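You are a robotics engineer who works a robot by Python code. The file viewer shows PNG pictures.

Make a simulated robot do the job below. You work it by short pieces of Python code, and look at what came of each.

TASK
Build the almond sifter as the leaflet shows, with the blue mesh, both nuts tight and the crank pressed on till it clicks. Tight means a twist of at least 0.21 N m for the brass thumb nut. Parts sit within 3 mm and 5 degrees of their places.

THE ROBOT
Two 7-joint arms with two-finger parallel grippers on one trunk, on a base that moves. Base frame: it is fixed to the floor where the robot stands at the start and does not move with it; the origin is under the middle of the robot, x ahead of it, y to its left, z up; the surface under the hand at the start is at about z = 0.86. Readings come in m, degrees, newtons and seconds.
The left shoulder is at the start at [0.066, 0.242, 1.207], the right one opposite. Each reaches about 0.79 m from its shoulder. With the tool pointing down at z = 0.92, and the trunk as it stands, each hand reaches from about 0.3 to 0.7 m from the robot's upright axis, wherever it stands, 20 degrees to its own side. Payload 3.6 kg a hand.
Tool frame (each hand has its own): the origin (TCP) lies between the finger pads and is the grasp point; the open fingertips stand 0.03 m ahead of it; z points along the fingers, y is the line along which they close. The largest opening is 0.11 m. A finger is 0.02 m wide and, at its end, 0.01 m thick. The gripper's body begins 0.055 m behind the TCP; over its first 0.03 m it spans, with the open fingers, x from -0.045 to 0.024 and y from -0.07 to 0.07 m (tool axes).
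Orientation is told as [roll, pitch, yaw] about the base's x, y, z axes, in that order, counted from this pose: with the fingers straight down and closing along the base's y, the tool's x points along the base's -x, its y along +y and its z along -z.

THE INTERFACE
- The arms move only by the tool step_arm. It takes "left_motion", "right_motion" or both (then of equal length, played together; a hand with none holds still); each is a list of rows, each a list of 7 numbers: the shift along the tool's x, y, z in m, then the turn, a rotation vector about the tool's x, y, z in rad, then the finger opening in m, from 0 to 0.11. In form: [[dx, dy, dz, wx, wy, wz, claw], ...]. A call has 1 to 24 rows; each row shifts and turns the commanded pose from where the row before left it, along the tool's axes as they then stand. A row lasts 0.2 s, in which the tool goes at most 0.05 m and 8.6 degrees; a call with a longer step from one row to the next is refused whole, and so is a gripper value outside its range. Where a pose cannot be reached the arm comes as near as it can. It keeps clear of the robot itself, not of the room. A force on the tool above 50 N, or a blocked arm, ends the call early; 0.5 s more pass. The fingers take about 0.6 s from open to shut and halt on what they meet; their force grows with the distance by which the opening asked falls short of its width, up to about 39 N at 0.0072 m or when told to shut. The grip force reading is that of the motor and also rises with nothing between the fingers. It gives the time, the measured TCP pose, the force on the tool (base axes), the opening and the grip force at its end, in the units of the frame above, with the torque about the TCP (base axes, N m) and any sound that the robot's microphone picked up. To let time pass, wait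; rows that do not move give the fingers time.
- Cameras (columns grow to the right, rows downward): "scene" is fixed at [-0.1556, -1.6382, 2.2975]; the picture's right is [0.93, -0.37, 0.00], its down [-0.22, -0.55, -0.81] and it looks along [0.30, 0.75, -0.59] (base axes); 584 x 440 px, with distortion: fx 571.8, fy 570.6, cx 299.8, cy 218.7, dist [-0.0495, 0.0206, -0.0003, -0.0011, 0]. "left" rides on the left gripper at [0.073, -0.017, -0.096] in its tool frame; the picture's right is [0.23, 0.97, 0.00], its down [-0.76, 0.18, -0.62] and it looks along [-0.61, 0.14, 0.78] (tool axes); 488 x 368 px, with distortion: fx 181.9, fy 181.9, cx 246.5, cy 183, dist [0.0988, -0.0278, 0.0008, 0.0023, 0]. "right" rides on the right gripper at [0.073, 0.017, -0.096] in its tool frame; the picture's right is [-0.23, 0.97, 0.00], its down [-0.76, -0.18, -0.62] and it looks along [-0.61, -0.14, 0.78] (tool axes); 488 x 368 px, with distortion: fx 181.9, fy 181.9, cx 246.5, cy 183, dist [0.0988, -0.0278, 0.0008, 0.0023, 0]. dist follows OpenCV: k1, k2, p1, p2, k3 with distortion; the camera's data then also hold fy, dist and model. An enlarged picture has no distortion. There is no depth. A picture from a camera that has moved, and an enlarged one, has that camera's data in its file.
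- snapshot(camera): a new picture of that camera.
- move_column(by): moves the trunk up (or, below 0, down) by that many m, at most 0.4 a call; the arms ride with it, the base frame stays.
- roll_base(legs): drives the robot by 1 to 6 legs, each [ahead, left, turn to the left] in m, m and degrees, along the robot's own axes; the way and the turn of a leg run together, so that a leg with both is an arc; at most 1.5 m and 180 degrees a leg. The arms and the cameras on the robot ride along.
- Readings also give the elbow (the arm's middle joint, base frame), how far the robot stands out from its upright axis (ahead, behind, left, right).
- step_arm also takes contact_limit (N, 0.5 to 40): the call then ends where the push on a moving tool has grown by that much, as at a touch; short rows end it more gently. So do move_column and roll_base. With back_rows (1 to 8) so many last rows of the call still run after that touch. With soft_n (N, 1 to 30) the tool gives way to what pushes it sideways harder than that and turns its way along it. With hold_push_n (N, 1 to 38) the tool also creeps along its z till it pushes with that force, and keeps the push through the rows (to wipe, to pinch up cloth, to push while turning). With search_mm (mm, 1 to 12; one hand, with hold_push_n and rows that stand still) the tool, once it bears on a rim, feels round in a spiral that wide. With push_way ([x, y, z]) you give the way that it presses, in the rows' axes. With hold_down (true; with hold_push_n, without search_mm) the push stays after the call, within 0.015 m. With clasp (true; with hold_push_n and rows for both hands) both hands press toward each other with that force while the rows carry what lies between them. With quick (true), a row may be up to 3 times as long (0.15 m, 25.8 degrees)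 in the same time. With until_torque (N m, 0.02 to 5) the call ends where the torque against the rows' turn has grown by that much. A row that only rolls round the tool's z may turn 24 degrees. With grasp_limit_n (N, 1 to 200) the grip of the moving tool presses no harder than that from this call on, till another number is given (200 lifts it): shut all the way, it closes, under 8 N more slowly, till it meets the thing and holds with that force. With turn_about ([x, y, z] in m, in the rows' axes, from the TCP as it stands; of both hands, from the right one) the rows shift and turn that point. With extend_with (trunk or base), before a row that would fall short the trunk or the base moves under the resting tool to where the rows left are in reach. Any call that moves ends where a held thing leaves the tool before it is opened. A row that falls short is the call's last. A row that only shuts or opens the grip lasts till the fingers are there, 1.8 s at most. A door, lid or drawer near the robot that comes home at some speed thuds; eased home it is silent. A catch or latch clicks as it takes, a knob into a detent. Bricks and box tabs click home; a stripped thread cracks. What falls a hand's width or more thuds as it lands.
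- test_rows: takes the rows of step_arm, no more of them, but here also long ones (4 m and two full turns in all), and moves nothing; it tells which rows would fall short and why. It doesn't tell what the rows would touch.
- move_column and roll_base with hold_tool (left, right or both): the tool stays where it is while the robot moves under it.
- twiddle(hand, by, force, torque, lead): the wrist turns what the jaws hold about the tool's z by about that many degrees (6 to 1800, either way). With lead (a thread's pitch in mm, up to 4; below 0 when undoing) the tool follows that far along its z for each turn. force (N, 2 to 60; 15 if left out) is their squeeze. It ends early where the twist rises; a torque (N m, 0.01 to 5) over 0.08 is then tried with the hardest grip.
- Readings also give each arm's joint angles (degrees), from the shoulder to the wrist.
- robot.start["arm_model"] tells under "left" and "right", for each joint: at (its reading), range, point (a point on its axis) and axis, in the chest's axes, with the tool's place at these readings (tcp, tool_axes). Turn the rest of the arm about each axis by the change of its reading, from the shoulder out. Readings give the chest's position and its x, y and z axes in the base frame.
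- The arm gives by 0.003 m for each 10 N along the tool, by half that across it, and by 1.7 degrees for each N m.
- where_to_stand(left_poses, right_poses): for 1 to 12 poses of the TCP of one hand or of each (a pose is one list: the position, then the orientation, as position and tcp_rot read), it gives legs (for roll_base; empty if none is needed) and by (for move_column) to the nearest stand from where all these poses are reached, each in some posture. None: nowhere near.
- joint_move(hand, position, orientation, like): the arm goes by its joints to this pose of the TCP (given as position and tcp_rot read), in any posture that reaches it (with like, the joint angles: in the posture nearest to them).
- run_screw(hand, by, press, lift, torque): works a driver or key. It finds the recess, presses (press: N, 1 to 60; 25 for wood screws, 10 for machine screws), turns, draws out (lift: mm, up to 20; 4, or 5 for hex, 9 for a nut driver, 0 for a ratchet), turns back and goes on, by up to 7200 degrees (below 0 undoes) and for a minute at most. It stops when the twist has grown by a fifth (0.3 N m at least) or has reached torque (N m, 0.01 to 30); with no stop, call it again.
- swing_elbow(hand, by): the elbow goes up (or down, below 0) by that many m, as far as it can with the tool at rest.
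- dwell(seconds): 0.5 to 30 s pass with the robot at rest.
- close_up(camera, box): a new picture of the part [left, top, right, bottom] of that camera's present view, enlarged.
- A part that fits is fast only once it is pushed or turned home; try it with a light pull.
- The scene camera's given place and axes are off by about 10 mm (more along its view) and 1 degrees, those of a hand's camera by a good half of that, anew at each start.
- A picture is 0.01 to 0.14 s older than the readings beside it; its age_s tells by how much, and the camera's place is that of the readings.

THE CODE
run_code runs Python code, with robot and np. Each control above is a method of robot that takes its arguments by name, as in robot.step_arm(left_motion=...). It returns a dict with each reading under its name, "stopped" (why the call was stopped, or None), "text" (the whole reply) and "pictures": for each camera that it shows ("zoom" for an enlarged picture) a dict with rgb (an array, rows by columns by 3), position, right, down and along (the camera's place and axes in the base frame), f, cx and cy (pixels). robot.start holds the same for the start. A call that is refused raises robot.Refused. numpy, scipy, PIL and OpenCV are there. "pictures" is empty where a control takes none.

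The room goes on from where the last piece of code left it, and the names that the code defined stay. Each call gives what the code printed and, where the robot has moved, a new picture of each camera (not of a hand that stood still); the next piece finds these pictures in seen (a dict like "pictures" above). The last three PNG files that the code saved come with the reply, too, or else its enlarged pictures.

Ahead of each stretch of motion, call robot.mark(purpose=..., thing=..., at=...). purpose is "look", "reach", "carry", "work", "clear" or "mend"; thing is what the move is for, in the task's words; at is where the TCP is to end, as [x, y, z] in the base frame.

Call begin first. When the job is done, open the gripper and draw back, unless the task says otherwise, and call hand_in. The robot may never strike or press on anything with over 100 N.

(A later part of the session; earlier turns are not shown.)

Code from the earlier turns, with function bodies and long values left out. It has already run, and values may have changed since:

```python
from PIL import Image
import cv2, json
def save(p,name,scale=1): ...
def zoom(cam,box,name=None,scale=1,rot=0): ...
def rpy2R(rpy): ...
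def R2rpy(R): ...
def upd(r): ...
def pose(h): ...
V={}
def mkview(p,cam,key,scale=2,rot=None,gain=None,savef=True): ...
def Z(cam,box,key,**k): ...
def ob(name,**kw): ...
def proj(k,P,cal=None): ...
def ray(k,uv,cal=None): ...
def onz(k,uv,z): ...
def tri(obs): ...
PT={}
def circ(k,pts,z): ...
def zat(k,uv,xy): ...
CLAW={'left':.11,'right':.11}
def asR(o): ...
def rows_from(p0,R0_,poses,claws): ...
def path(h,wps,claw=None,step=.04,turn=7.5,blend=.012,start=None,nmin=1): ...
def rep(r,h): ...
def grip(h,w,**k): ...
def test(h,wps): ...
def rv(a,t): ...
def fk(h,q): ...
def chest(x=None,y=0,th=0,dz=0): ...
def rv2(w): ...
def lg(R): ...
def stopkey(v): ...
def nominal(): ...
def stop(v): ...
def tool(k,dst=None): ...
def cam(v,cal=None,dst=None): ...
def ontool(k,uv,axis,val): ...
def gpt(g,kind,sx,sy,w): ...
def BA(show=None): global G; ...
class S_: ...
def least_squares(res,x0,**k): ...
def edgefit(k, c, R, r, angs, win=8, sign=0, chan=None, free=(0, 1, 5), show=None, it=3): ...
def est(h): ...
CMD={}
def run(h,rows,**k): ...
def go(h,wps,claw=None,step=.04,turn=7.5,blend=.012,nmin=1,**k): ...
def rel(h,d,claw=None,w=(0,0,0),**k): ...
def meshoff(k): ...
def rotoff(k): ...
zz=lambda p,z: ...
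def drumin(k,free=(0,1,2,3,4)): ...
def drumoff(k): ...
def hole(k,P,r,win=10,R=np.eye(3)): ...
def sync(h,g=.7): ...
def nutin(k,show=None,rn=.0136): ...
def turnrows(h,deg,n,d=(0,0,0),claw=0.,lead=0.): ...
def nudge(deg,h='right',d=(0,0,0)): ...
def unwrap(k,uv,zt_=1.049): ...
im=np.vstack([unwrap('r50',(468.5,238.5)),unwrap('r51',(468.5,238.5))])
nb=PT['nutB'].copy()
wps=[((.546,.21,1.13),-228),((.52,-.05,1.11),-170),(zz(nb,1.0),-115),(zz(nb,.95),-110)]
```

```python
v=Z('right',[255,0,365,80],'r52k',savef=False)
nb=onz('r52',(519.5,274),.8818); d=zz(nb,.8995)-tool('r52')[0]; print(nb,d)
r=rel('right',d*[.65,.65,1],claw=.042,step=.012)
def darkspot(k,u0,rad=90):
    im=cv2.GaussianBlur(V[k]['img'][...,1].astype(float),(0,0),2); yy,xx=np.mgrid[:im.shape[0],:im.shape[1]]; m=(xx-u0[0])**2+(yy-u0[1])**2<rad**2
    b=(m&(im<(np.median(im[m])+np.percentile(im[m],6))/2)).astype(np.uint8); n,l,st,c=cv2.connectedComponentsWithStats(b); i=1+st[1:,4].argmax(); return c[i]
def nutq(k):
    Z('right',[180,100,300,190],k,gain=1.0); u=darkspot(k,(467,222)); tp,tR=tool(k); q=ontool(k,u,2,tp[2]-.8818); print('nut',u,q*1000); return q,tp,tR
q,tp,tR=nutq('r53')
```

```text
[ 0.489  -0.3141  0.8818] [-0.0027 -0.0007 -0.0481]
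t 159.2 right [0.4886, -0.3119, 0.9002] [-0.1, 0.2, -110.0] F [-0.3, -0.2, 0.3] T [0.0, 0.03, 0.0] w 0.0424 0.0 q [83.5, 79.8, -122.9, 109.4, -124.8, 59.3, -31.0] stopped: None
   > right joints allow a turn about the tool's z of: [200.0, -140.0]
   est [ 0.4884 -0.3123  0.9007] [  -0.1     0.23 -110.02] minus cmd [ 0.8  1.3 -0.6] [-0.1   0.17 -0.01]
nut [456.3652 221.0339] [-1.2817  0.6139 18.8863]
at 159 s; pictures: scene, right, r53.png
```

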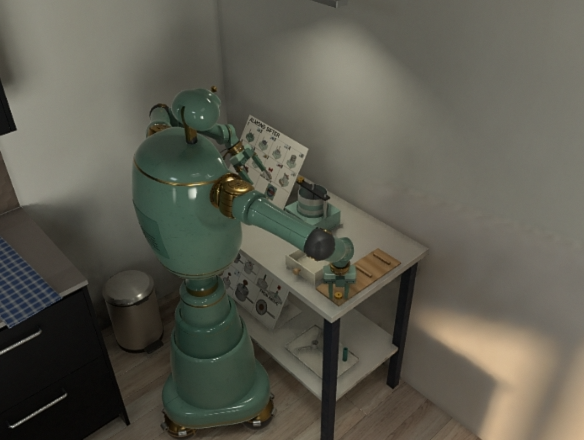

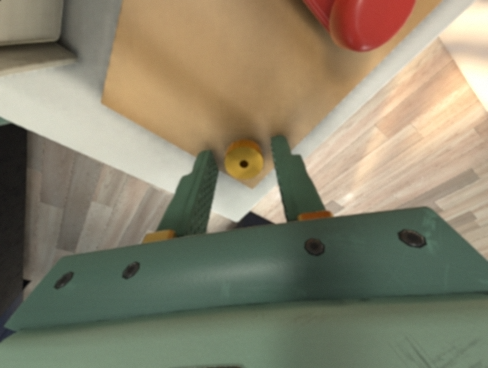

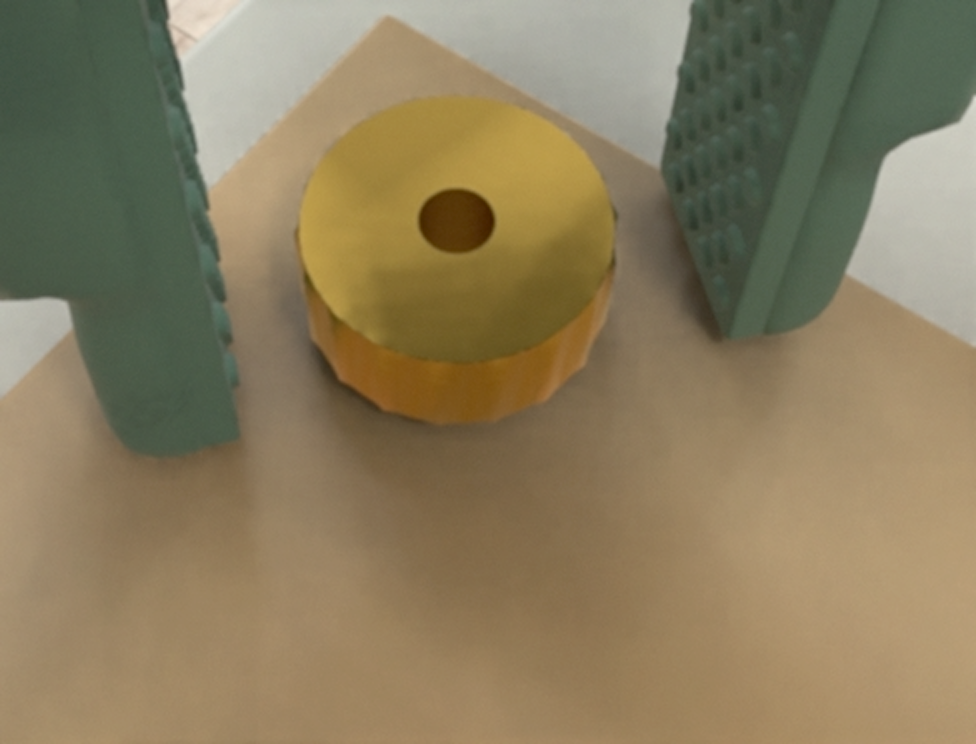

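```python
d=tR@[q[0],q[1],0]
r=rel('right',[d[0]*.9,d[1]*.9,-.001],nmin=2)
r=grip('right',0.)
q,tp,tR=nutq('r54')
assert abs(q[0])<.0012 and r['right_grip_width']>.025
SR=tri(dict(l52=(684,273),s52=(711,433))); print(SR)
robot.mark(purpose='carry',thing='second brass thumb nut',at=list(zz(SR,1.07)))
r=go('right',[(zz(nb,1.0),-100),((.555,-.08,1.11),-35),(zz(SR,1.11),15),(zz(SR,1.085),15)],step=.035,turn=8,blend=.012)
v=Z('left',[190,165,260,217],'l55',gain=1.3)
v=Z('scene',[300,175,350,215],'s55',gain=1.6)
v=Z('right',[130,60,350,225],'r55',gain=1.1)
```

```text
t 159.9 right [0.4898, -0.3151, 0.8989] [0.0, 0.4, -110.0] F [0.6, 0.1, 0.1] T [0.04, -0.03, 0.01] w 0.0424 0.0 q [83.3, 79.8, -122.9, 109.0, -124.5, 58.9, -31.2] stopped: None
   > right joints allow a turn about the tool's z of: [200.0, -140.0]
   est [ 0.4893 -0.3151  0.8994] [  -0.03    0.37 -109.96] minus cmd [ 1.5 -0.5 -0.8] [-0.01  0.27  0.05]
t 160.5 right [0.4901, -0.3151, 0.8985] [0.0, 0.5, -110.0] F [-0.2, 0.5, 0.1] T [0.01, 0.02, 0.03] w 0.0268 38.8 q [83.3, 79.6, -122.9, 108.8, -124.4, 58.9, -31.3] stopped: None
   > left_mean force: [-0.32, 0.17, -0.12]
   > right_mean force: [-0.04, 0.23, 0.2]
   > right joints allow a turn about the tool's z of: [200.0, -140.0]
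   est [ 0.4897 -0.315   0.8989] [  -0.04    0.4  -109.97] minus cmd [ 1.4 -0.4 -1. ] [-0.02  0.24  0.03]
nut [467.7396 218.7515] [-0.1881 -0.1049 17.1168]
[0.5959 0.0705 1.0449]
t 164.8 right [0.594, 0.0729, 1.0846] [-0.1, -0.4, 15.2] F [-0.4, 0.5, -0.8] T [-0.04, -0.01, -0.02] w 0.0268 38.9 q [101.2, 18.7, -108.8, 76.5, -105.9, 90.6, -148.5] stopped: None
   > right joints allow a turn about the tool's z of: [340.0, -20.0]
   est [0.594  0.0728 1.085 ] [-0.1  -0.38 15.25] minus cmd [-1.9  2.2  0. ] [-0.1  -0.38  0.25]
at 165 s; pictures: scene, right, l55.png, s55.png, r55.png
```

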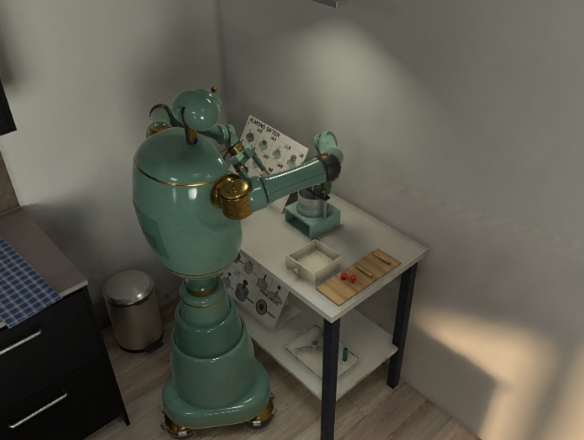

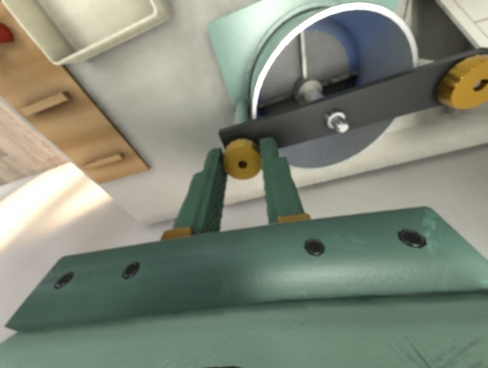

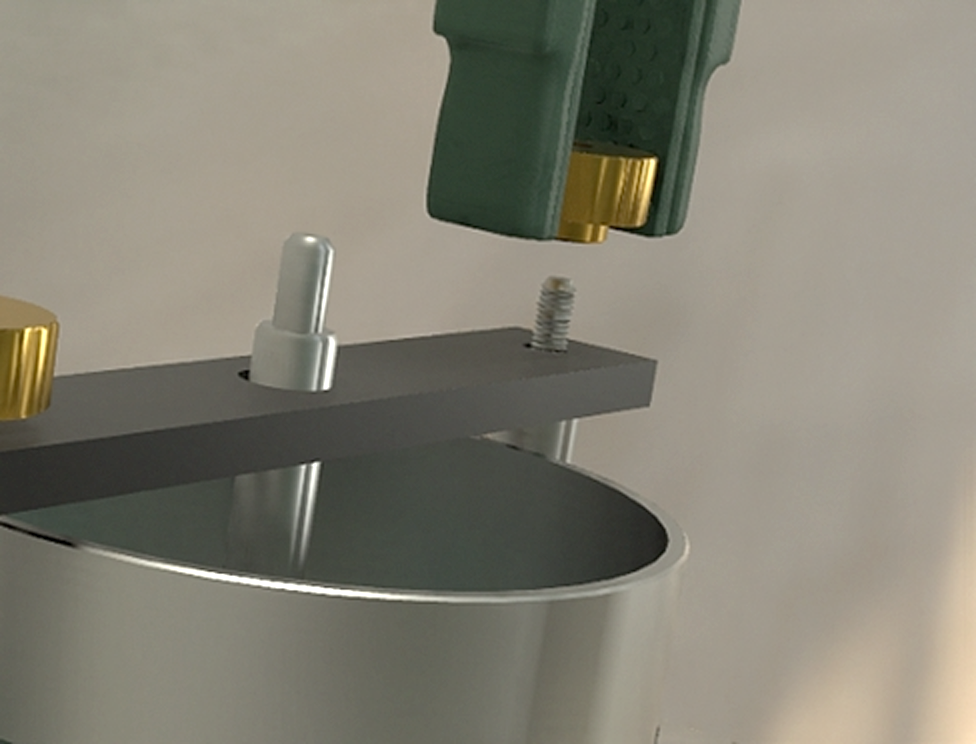

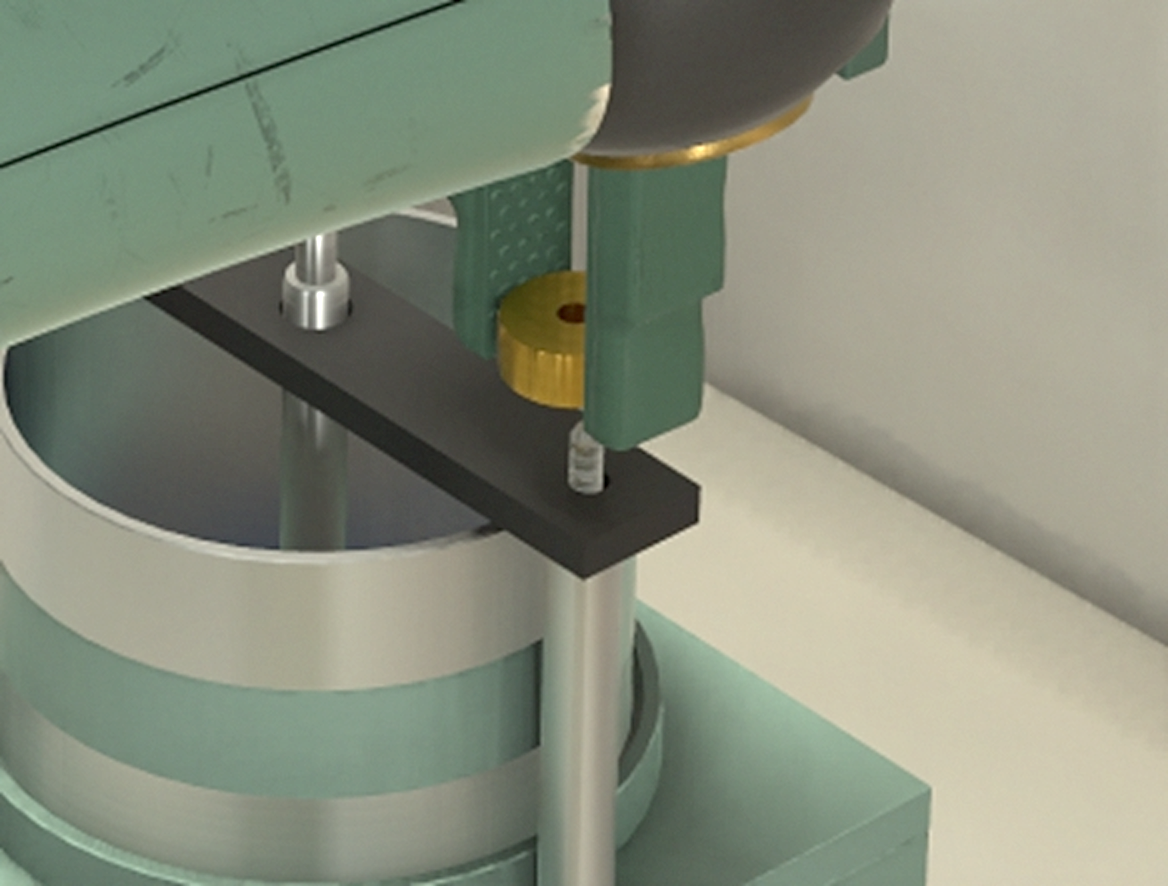

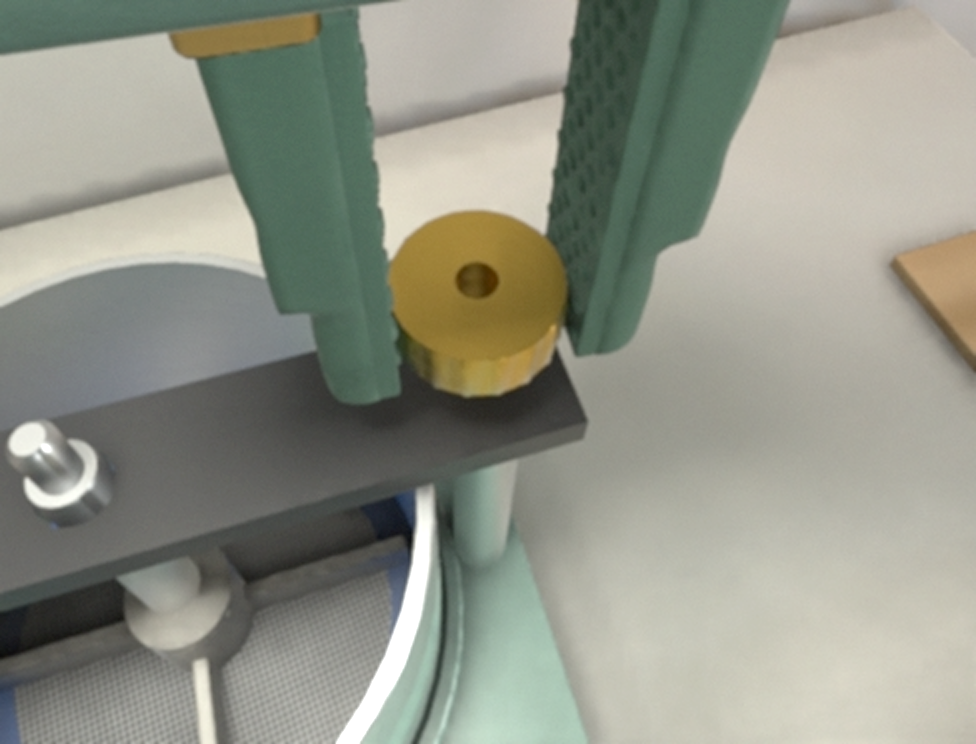

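```python
n=tri(dict(l55=(576,146),s55=(572,313))); s=tri(dict(l55=(559,278),s55=(586,429))); d=s-n; tp,tR=tool('r55'); print(n,s,d*1000,tp+tR@q)
r=rel('right',[d[0]*.85,d[1]*.85,-.0045],w=(.05,.25,0),nmin=3)
v=Z('left',[190,165,260,217],'l56',gain=1.3)
v=Z('scene',[300,175,350,215],'s56',gain=1.6)
```

```text
[0.5939 0.0733 1.0677] [0.5959 0.0702 1.045 ] [  2.0527  -3.1693 -22.6689] [0.5944 0.0727 1.0679]
t 165.7 right [0.5976, 0.0699, 1.0794] [0.3, 0.2, 15.0] F [0.2, 0.3, -0.5] T [0.01, 0.03, 0.0] w 0.0268 39.4 q [100.5, 19.1, -108.8, 75.9, -105.6, 90.2, -149.4] stopped: None
   > right joints allow a turn about the tool's z of: [340.0, -20.0]
   est [0.5977 0.0697 1.0797] [ 0.25  0.2  15.11] minus cmd [ 0.5  1.3 -0.9] [0.16 0.06 0.05]
at 166 s; pictures: scene, right, l56.png, s56.png
```

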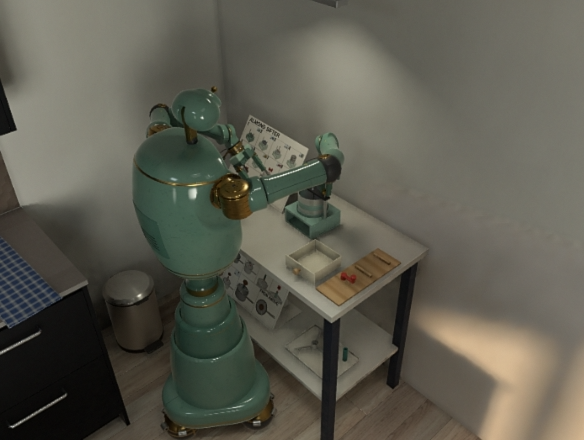

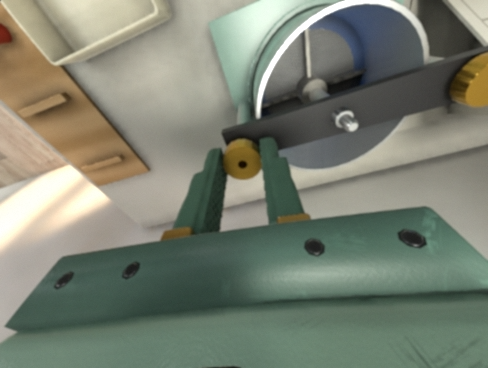

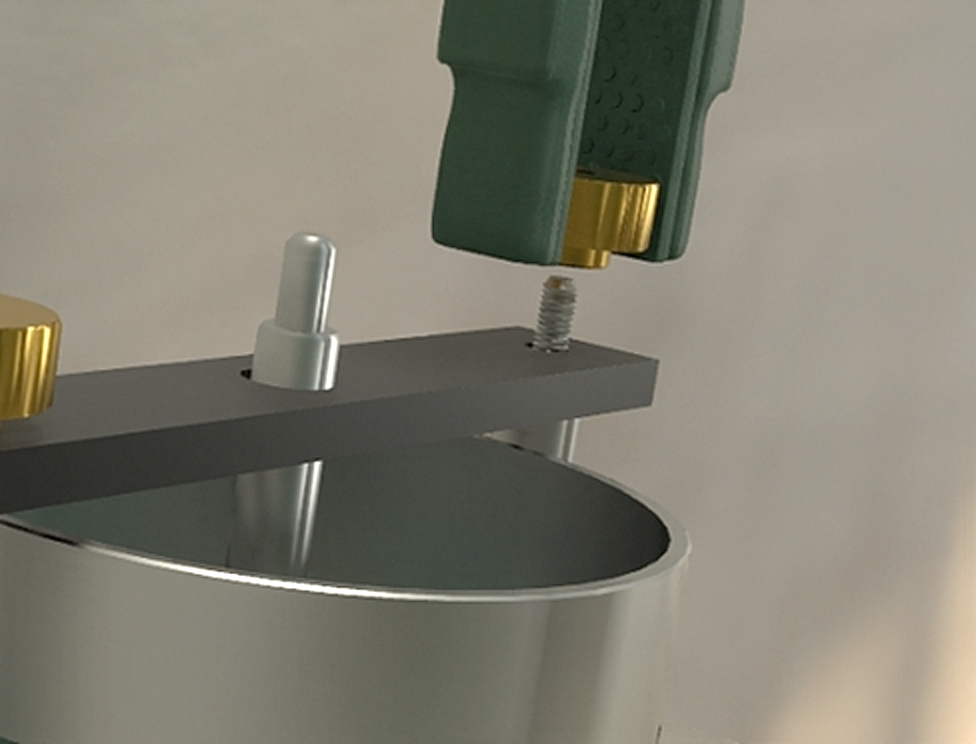

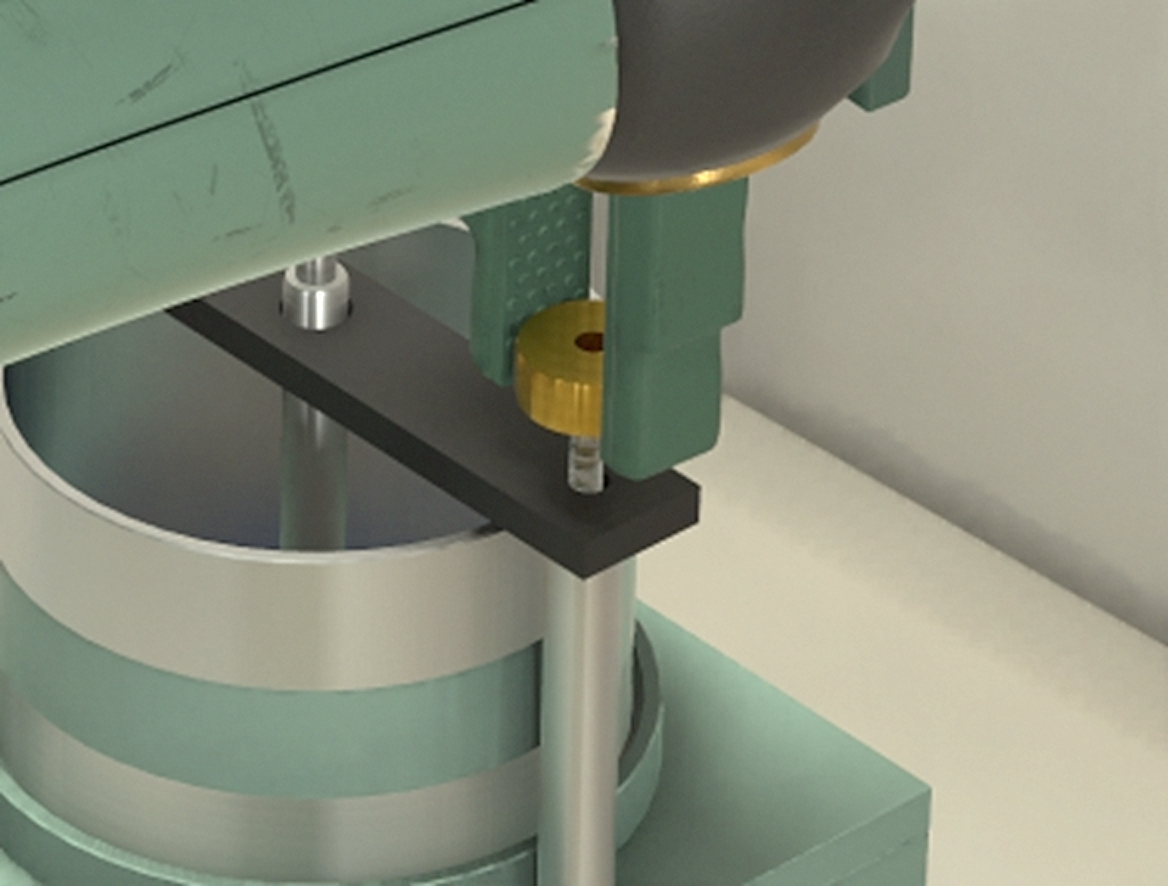

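```python
n=tri(dict(l56=(579,173),s56=(591,342))); s=tri(dict(l56=(561,277),s55=(586,429))); d=s-n; print(n,s,d*1000)
p,R=CMD['right']
r=go('right',[(p+[d[0],d[1],-.0005],R),(p+[d[0],d[1],-.010],R)],step=.001,blend=0,contact_limit=3)
v=Z('left',[190,165,260,217],'l57',gain=1.3)
v=Z('scene',[300,175,350,215],'s57',gain=1.6)
```

```text
[0.5962 0.07   1.0629] [0.5959 0.0701 1.045 ] [ -0.3289   0.067  -17.8827]
t 167.7 right [0.5976, 0.0702, 1.0746] [0.3, 0.2, 15.0] F [0.0, -1.0, -0.4] T [0.01, 0.04, -0.03] w 0.0268 38.9 q [100.1, 18.9, -108.9, 75.7, -105.7, 89.8, -149.2] stopped: stopped in row 8 (right hand): the force on the tool changed by as much as was asked; the commanded pose now lies on the row's line, as far along as the tool got
   > right joints allow a turn about the tool's z of: [340.0, -20.0]
   > stopped in row 8 (right hand): the force on the tool changed by as much as was asked; the commanded pose now lies on the row's line, as far along as the tool got
   est [0.5973 0.0698 1.075 ] [ 0.25  0.15 15.03] minus cmd [0.4 1.  4.7] [ 0.12 -0.   -0.04]
at 168 s; pictures: scene, right, l57.png, s57.png
```

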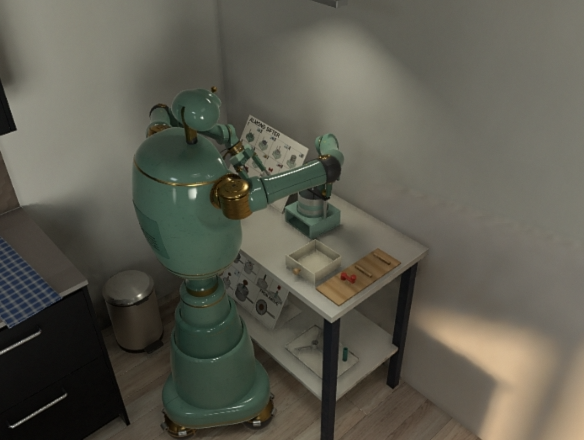

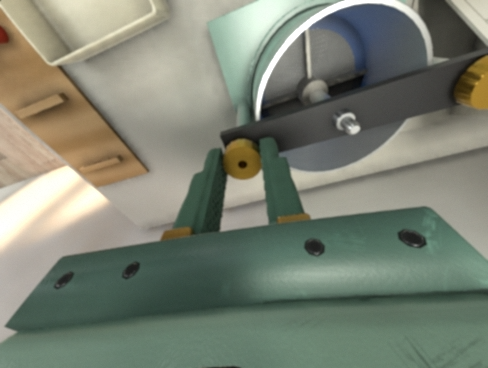

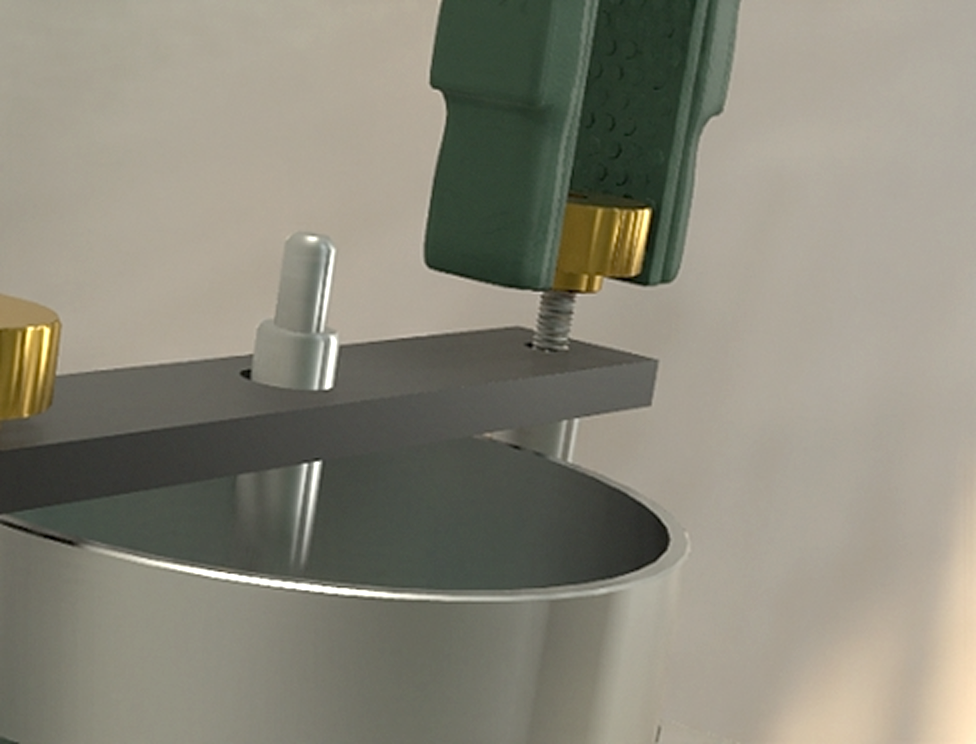

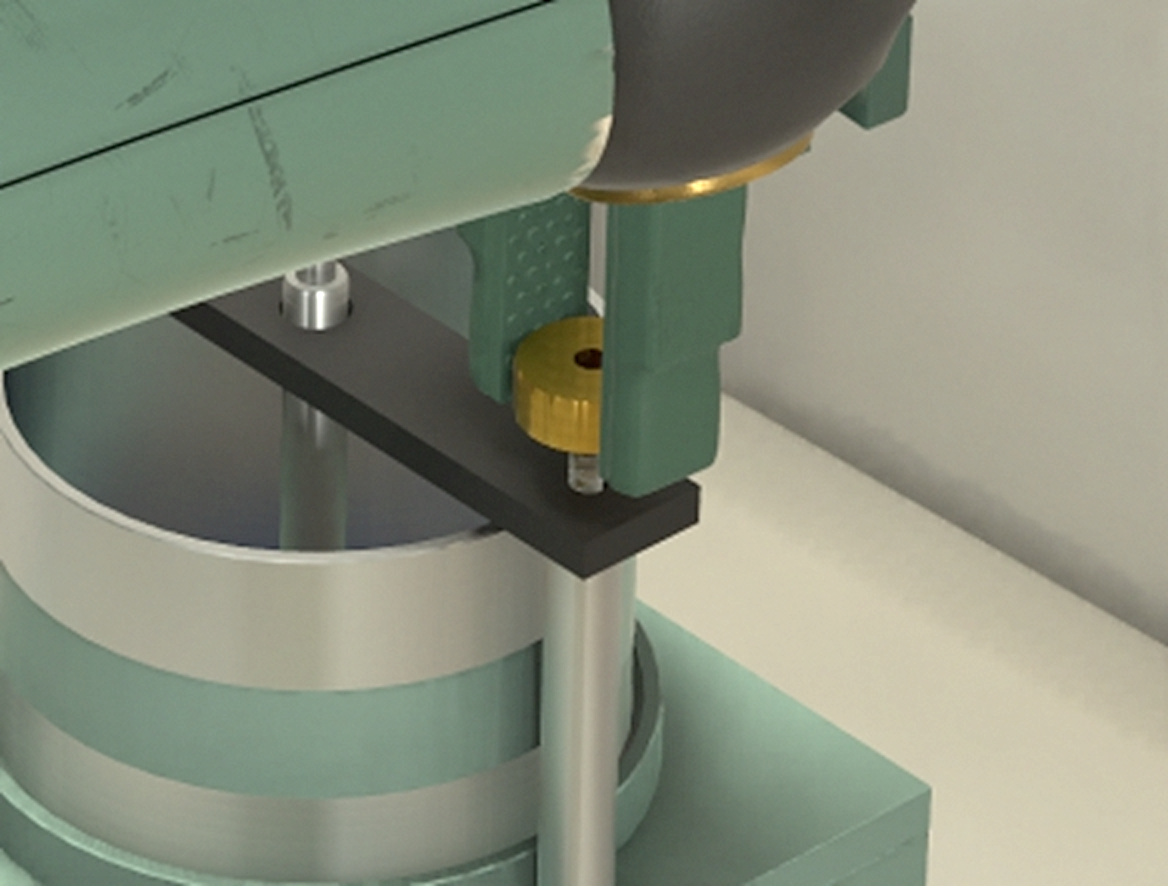

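```python
p,R=CMD['right']
r=go('right',[(p+[-.0003,-.0002,-.0005],R),(p+[-.0003,-.0002,-.0075],R)],step=.001,blend=0,contact_limit=4)
v=Z('left',[190,165,260,217],'l58',gain=1.3)
v=Z('scene',[300,175,350,215],'s58',gain=1.6)
```

```text
t 169.9 right [0.5969, 0.0698, 1.0693] [0.3, 0.2, 15.0] F [-0.3, 1.4, 1.8] T [-0.05, -0.02, 0.06] w 0.0268 39.4 q [99.4, 19.0, -109.1, 75.9, -106.1, 89.1, -148.6] stopped: stopped in row 9 (right hand): the force on the tool changed by as much as was asked; the commanded pose now lies on the row's line, as far along as the tool got
   > right joints allow a turn about the tool's z of: [340.0, -20.0]
   > stopped in row 9 (right hand): the force on the tool changed by as much as was asked; the commanded pose now lies on the row's line, as far along as the tool got
   est [0.5967 0.0697 1.0695] [ 0.21  0.18 15.09] minus cmd [-0.4  0.1  2. ] [-0.04  0.04  0.06]
at 170 s; pictures: scene, right, l58.png, s58.png
```

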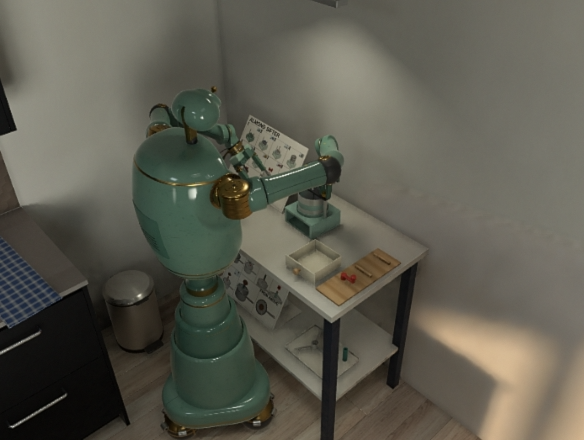

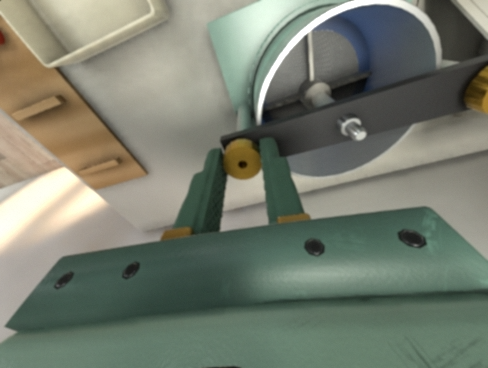

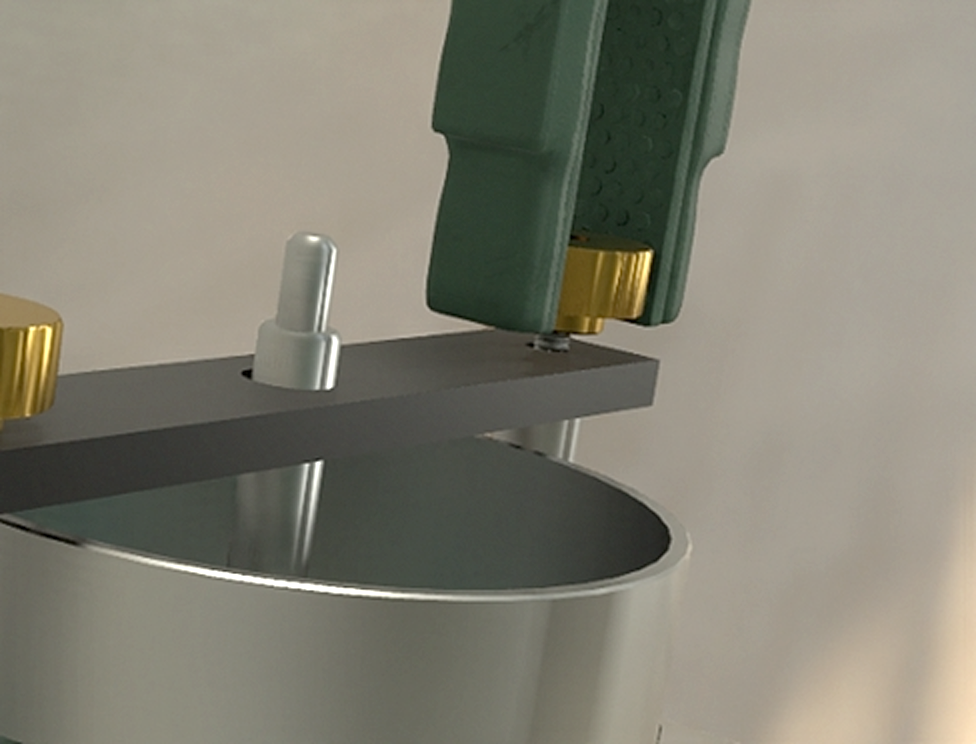

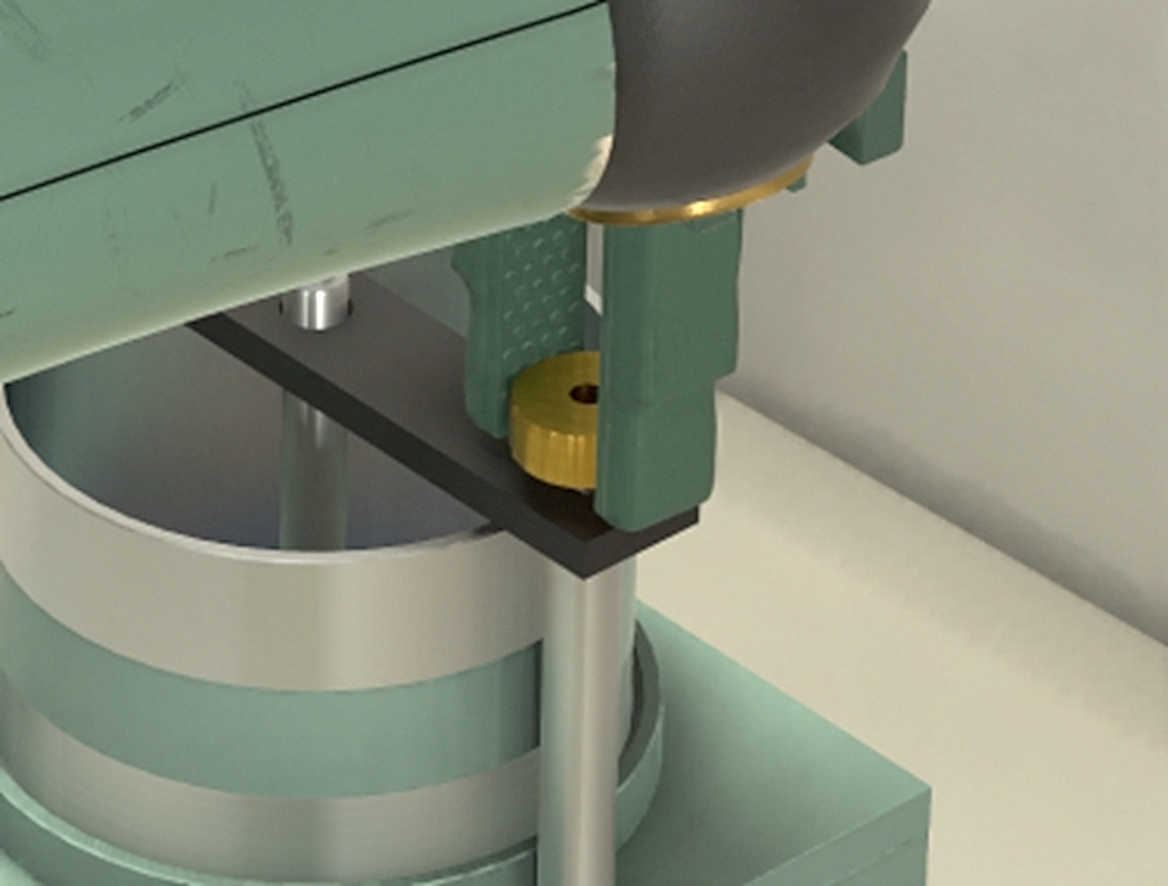

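```python
robot.mark(purpose='work',thing='second brass thumb nut',at=[.5965,.07,1.0665])
r=run('right',turnrows('right',180,10,d=(0,.0002,0),lead=1.),hold_push_n=2,until_torque=.2)
assert r['stopped'] is None and np.linalg.norm(r['right_ft_force'][:2])<6
r=robot.twiddle(hand='right',by=1600,force=20,torque=.3,lead=1.0); rep(r,'right'); CMD['right']=est('right'); CLAW['right']=r['right_grip_width']
v=Z('left',[190,165,260,217],'l59',gain=1.3)
v=Z('scene',[275,160,355,230],'s59',gain=1.6)
v=Z('right',[180,100,300,190],'r59',gain=1.1)
```

```text
t 172.3 right [0.5945, 0.0702, 1.0678] [-0.3, -0.2, -164.8] F [-3.8, 0.8, 0.7] T [-0.02, -0.03, 0.05] w 0.0268 39.0 q [91.3, 20.7, -95.8, 76.0, -120.9, 100.0, 27.6] stopped: None
   > right joints allow a turn about the tool's z of: [160.0, -200.0]
   est [0.5946 0.0694 1.0682] [  -0.3    -0.2  -164.81] minus cmd [-2.1 -0.5 -0.8] [-0.09 -0.02  0.1 ]
t 227.7 right [0.5958, 0.0703, 1.0639] [-0.1, -0.2, -137.6] F [-0.1, -0.3, 0.2] T [0.0, 0.01, -0.04] w 0.0428 0.0 q [98.2, 18.9, -107.9, 75.7, -107.8, 90.0, 4.0] stopped: the twist at the wrist rose to the torque asked for
   > left_mean force: [0.13, -0.27, 0.06]
   > right_mean force: [0.28, -0.32, -0.28]
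   > fingers rolled: 1287.0
   > strokes: 10
at 228 s; pictures: scene, right, l59.png, s59.png, r59.png
```

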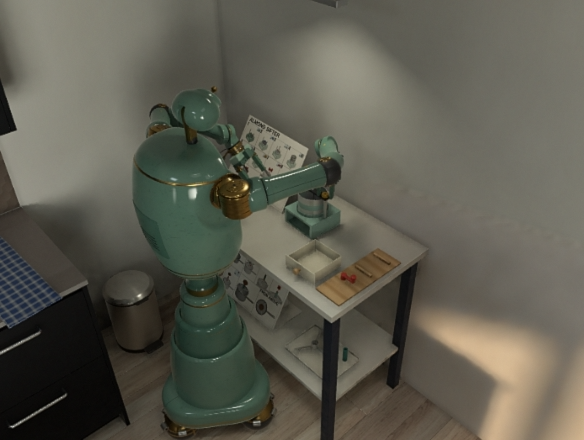

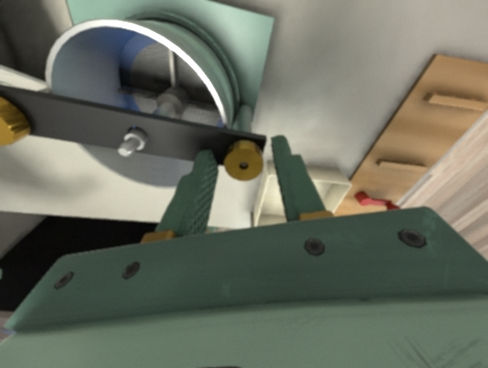

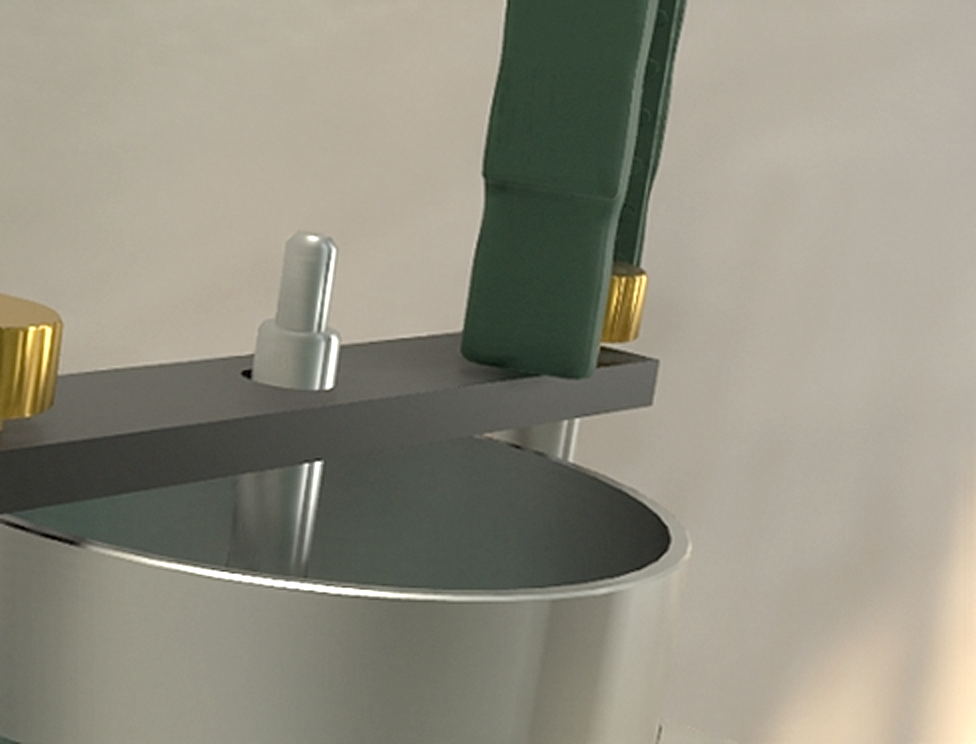

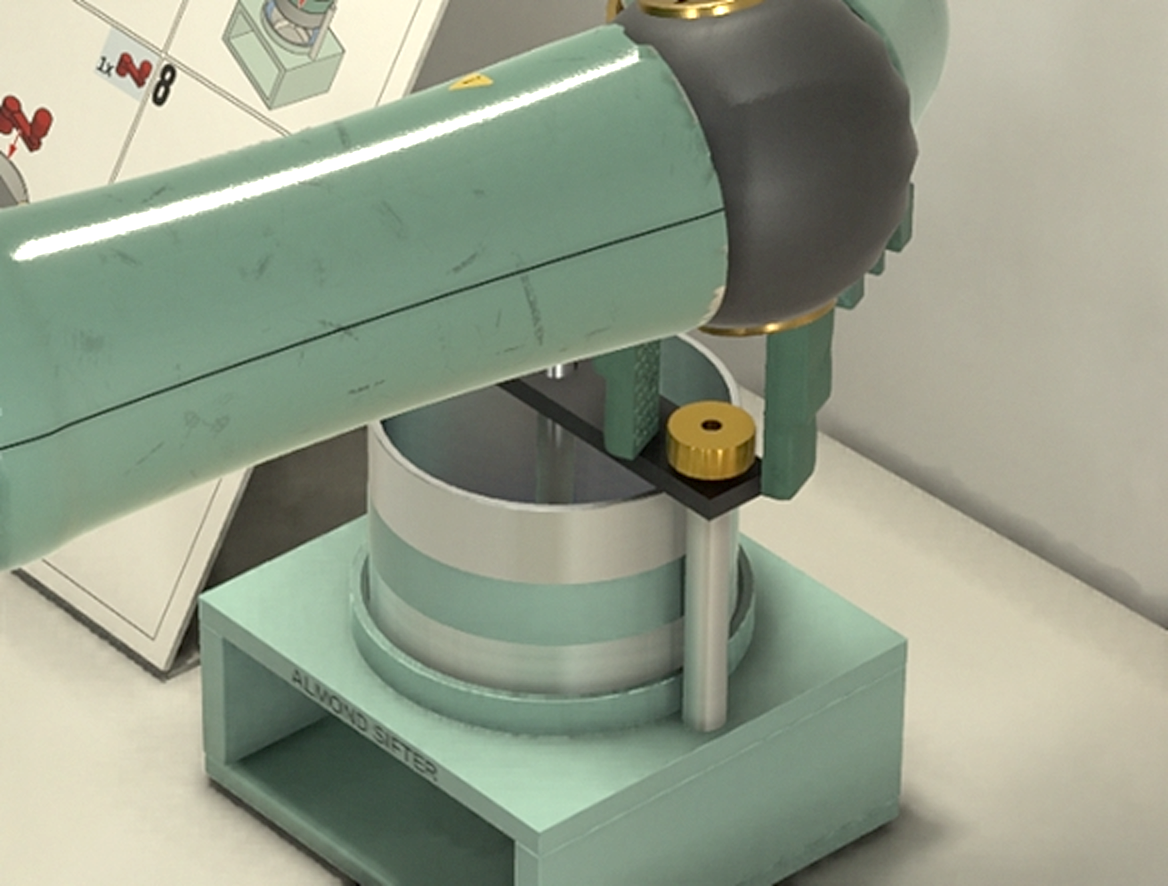

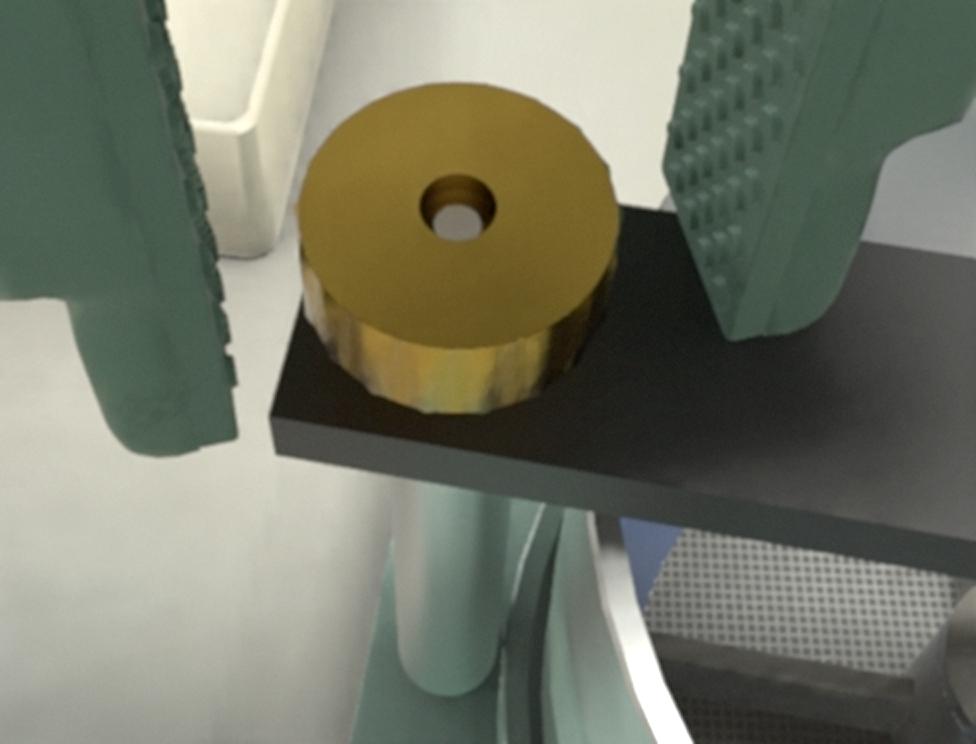

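```python
tp,tR=tool('r59'); d=onz('r59',(458,207.5),1.049)-tp; print(d)
r=rel('right',[d[0]*.8,d[1]*.8,.0025],claw=.036,nmin=2)
r=grip('right',0.)
v=Z('right',[180,100,300,190],'r60',savef=False)
tq=nudge(6)
v=Z('right',[180,100,300,190],'r61',gain=1.1)
v=Z('left',[190,165,260,217],'l61',gain=1.3)
im=np.vstack([unwrap('r60',(467,226)),unwrap('r61',(467,226))])
Image.fromarray((255*(im/255.)**.55).astype(np.uint8)).save('a.png')
```

```text
[ 0.0004 -0.0007 -0.015 ]
t 228.4 right [0.5955, 0.0699, 1.0666] [-0.1, -0.3, -137.6] F [0.2, -0.3, 0.5] T [-0.01, 0.0, -0.01] w 0.0356 0.1 q [98.4, 18.9, -107.9, 75.6, -107.7, 90.3, 3.7] stopped: None
   > right joints allow a turn about the tool's z of: [190.0, -170.0]
   est [0.5959 0.0694 1.0666] [  -0.07   -0.29 -137.6 ] minus cmd [-0.1  0.1  0.1] [ 0.05 -0.06 -0.01]
t 229.0 right [0.5955, 0.0698, 1.0666] [-0.1, -0.3, -137.6] F [-0.7, 2.2, 0.4] T [-0.09, -0.07, -0.02] w 0.0263 39.0 q [98.4, 19.1, -107.8, 75.7, -107.6, 90.2, 3.7] stopped: None
   > left_mean force: [-0.06, 0.46, 0.29]
   > right_mean force: [-0.23, 0.98, -0.36]
   > right joints allow a turn about the tool's z of: [190.0, -170.0]
   est [0.5959 0.0693 1.0667] [  -0.1    -0.29 -137.59] minus cmd [-0.  -0.1  0.1] [ 0.   -0.04  0.01]
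t 230.1 right [0.5953, 0.0696, 1.0666] [0.0, -0.3, -142.9] F [-0.8, 2.4, -0.6] T [0.03, -0.05, 0.42] w 0.0262 38.8 q [98.2, 19.2, -107.5, 75.9, -108.1, 90.5, 9.0] stopped: None
   > right joints allow a turn about the tool's z of: [170.0, -180.0]
   est [0.5957 0.069  1.0672] [  -0.06   -0.27 -142.85] minus cmd [-0.2 -0.3  0.6] [ 0.02 -0.    0.74]
at 230 s; pictures: scene, right, r61.png, l61.png, a.png
```

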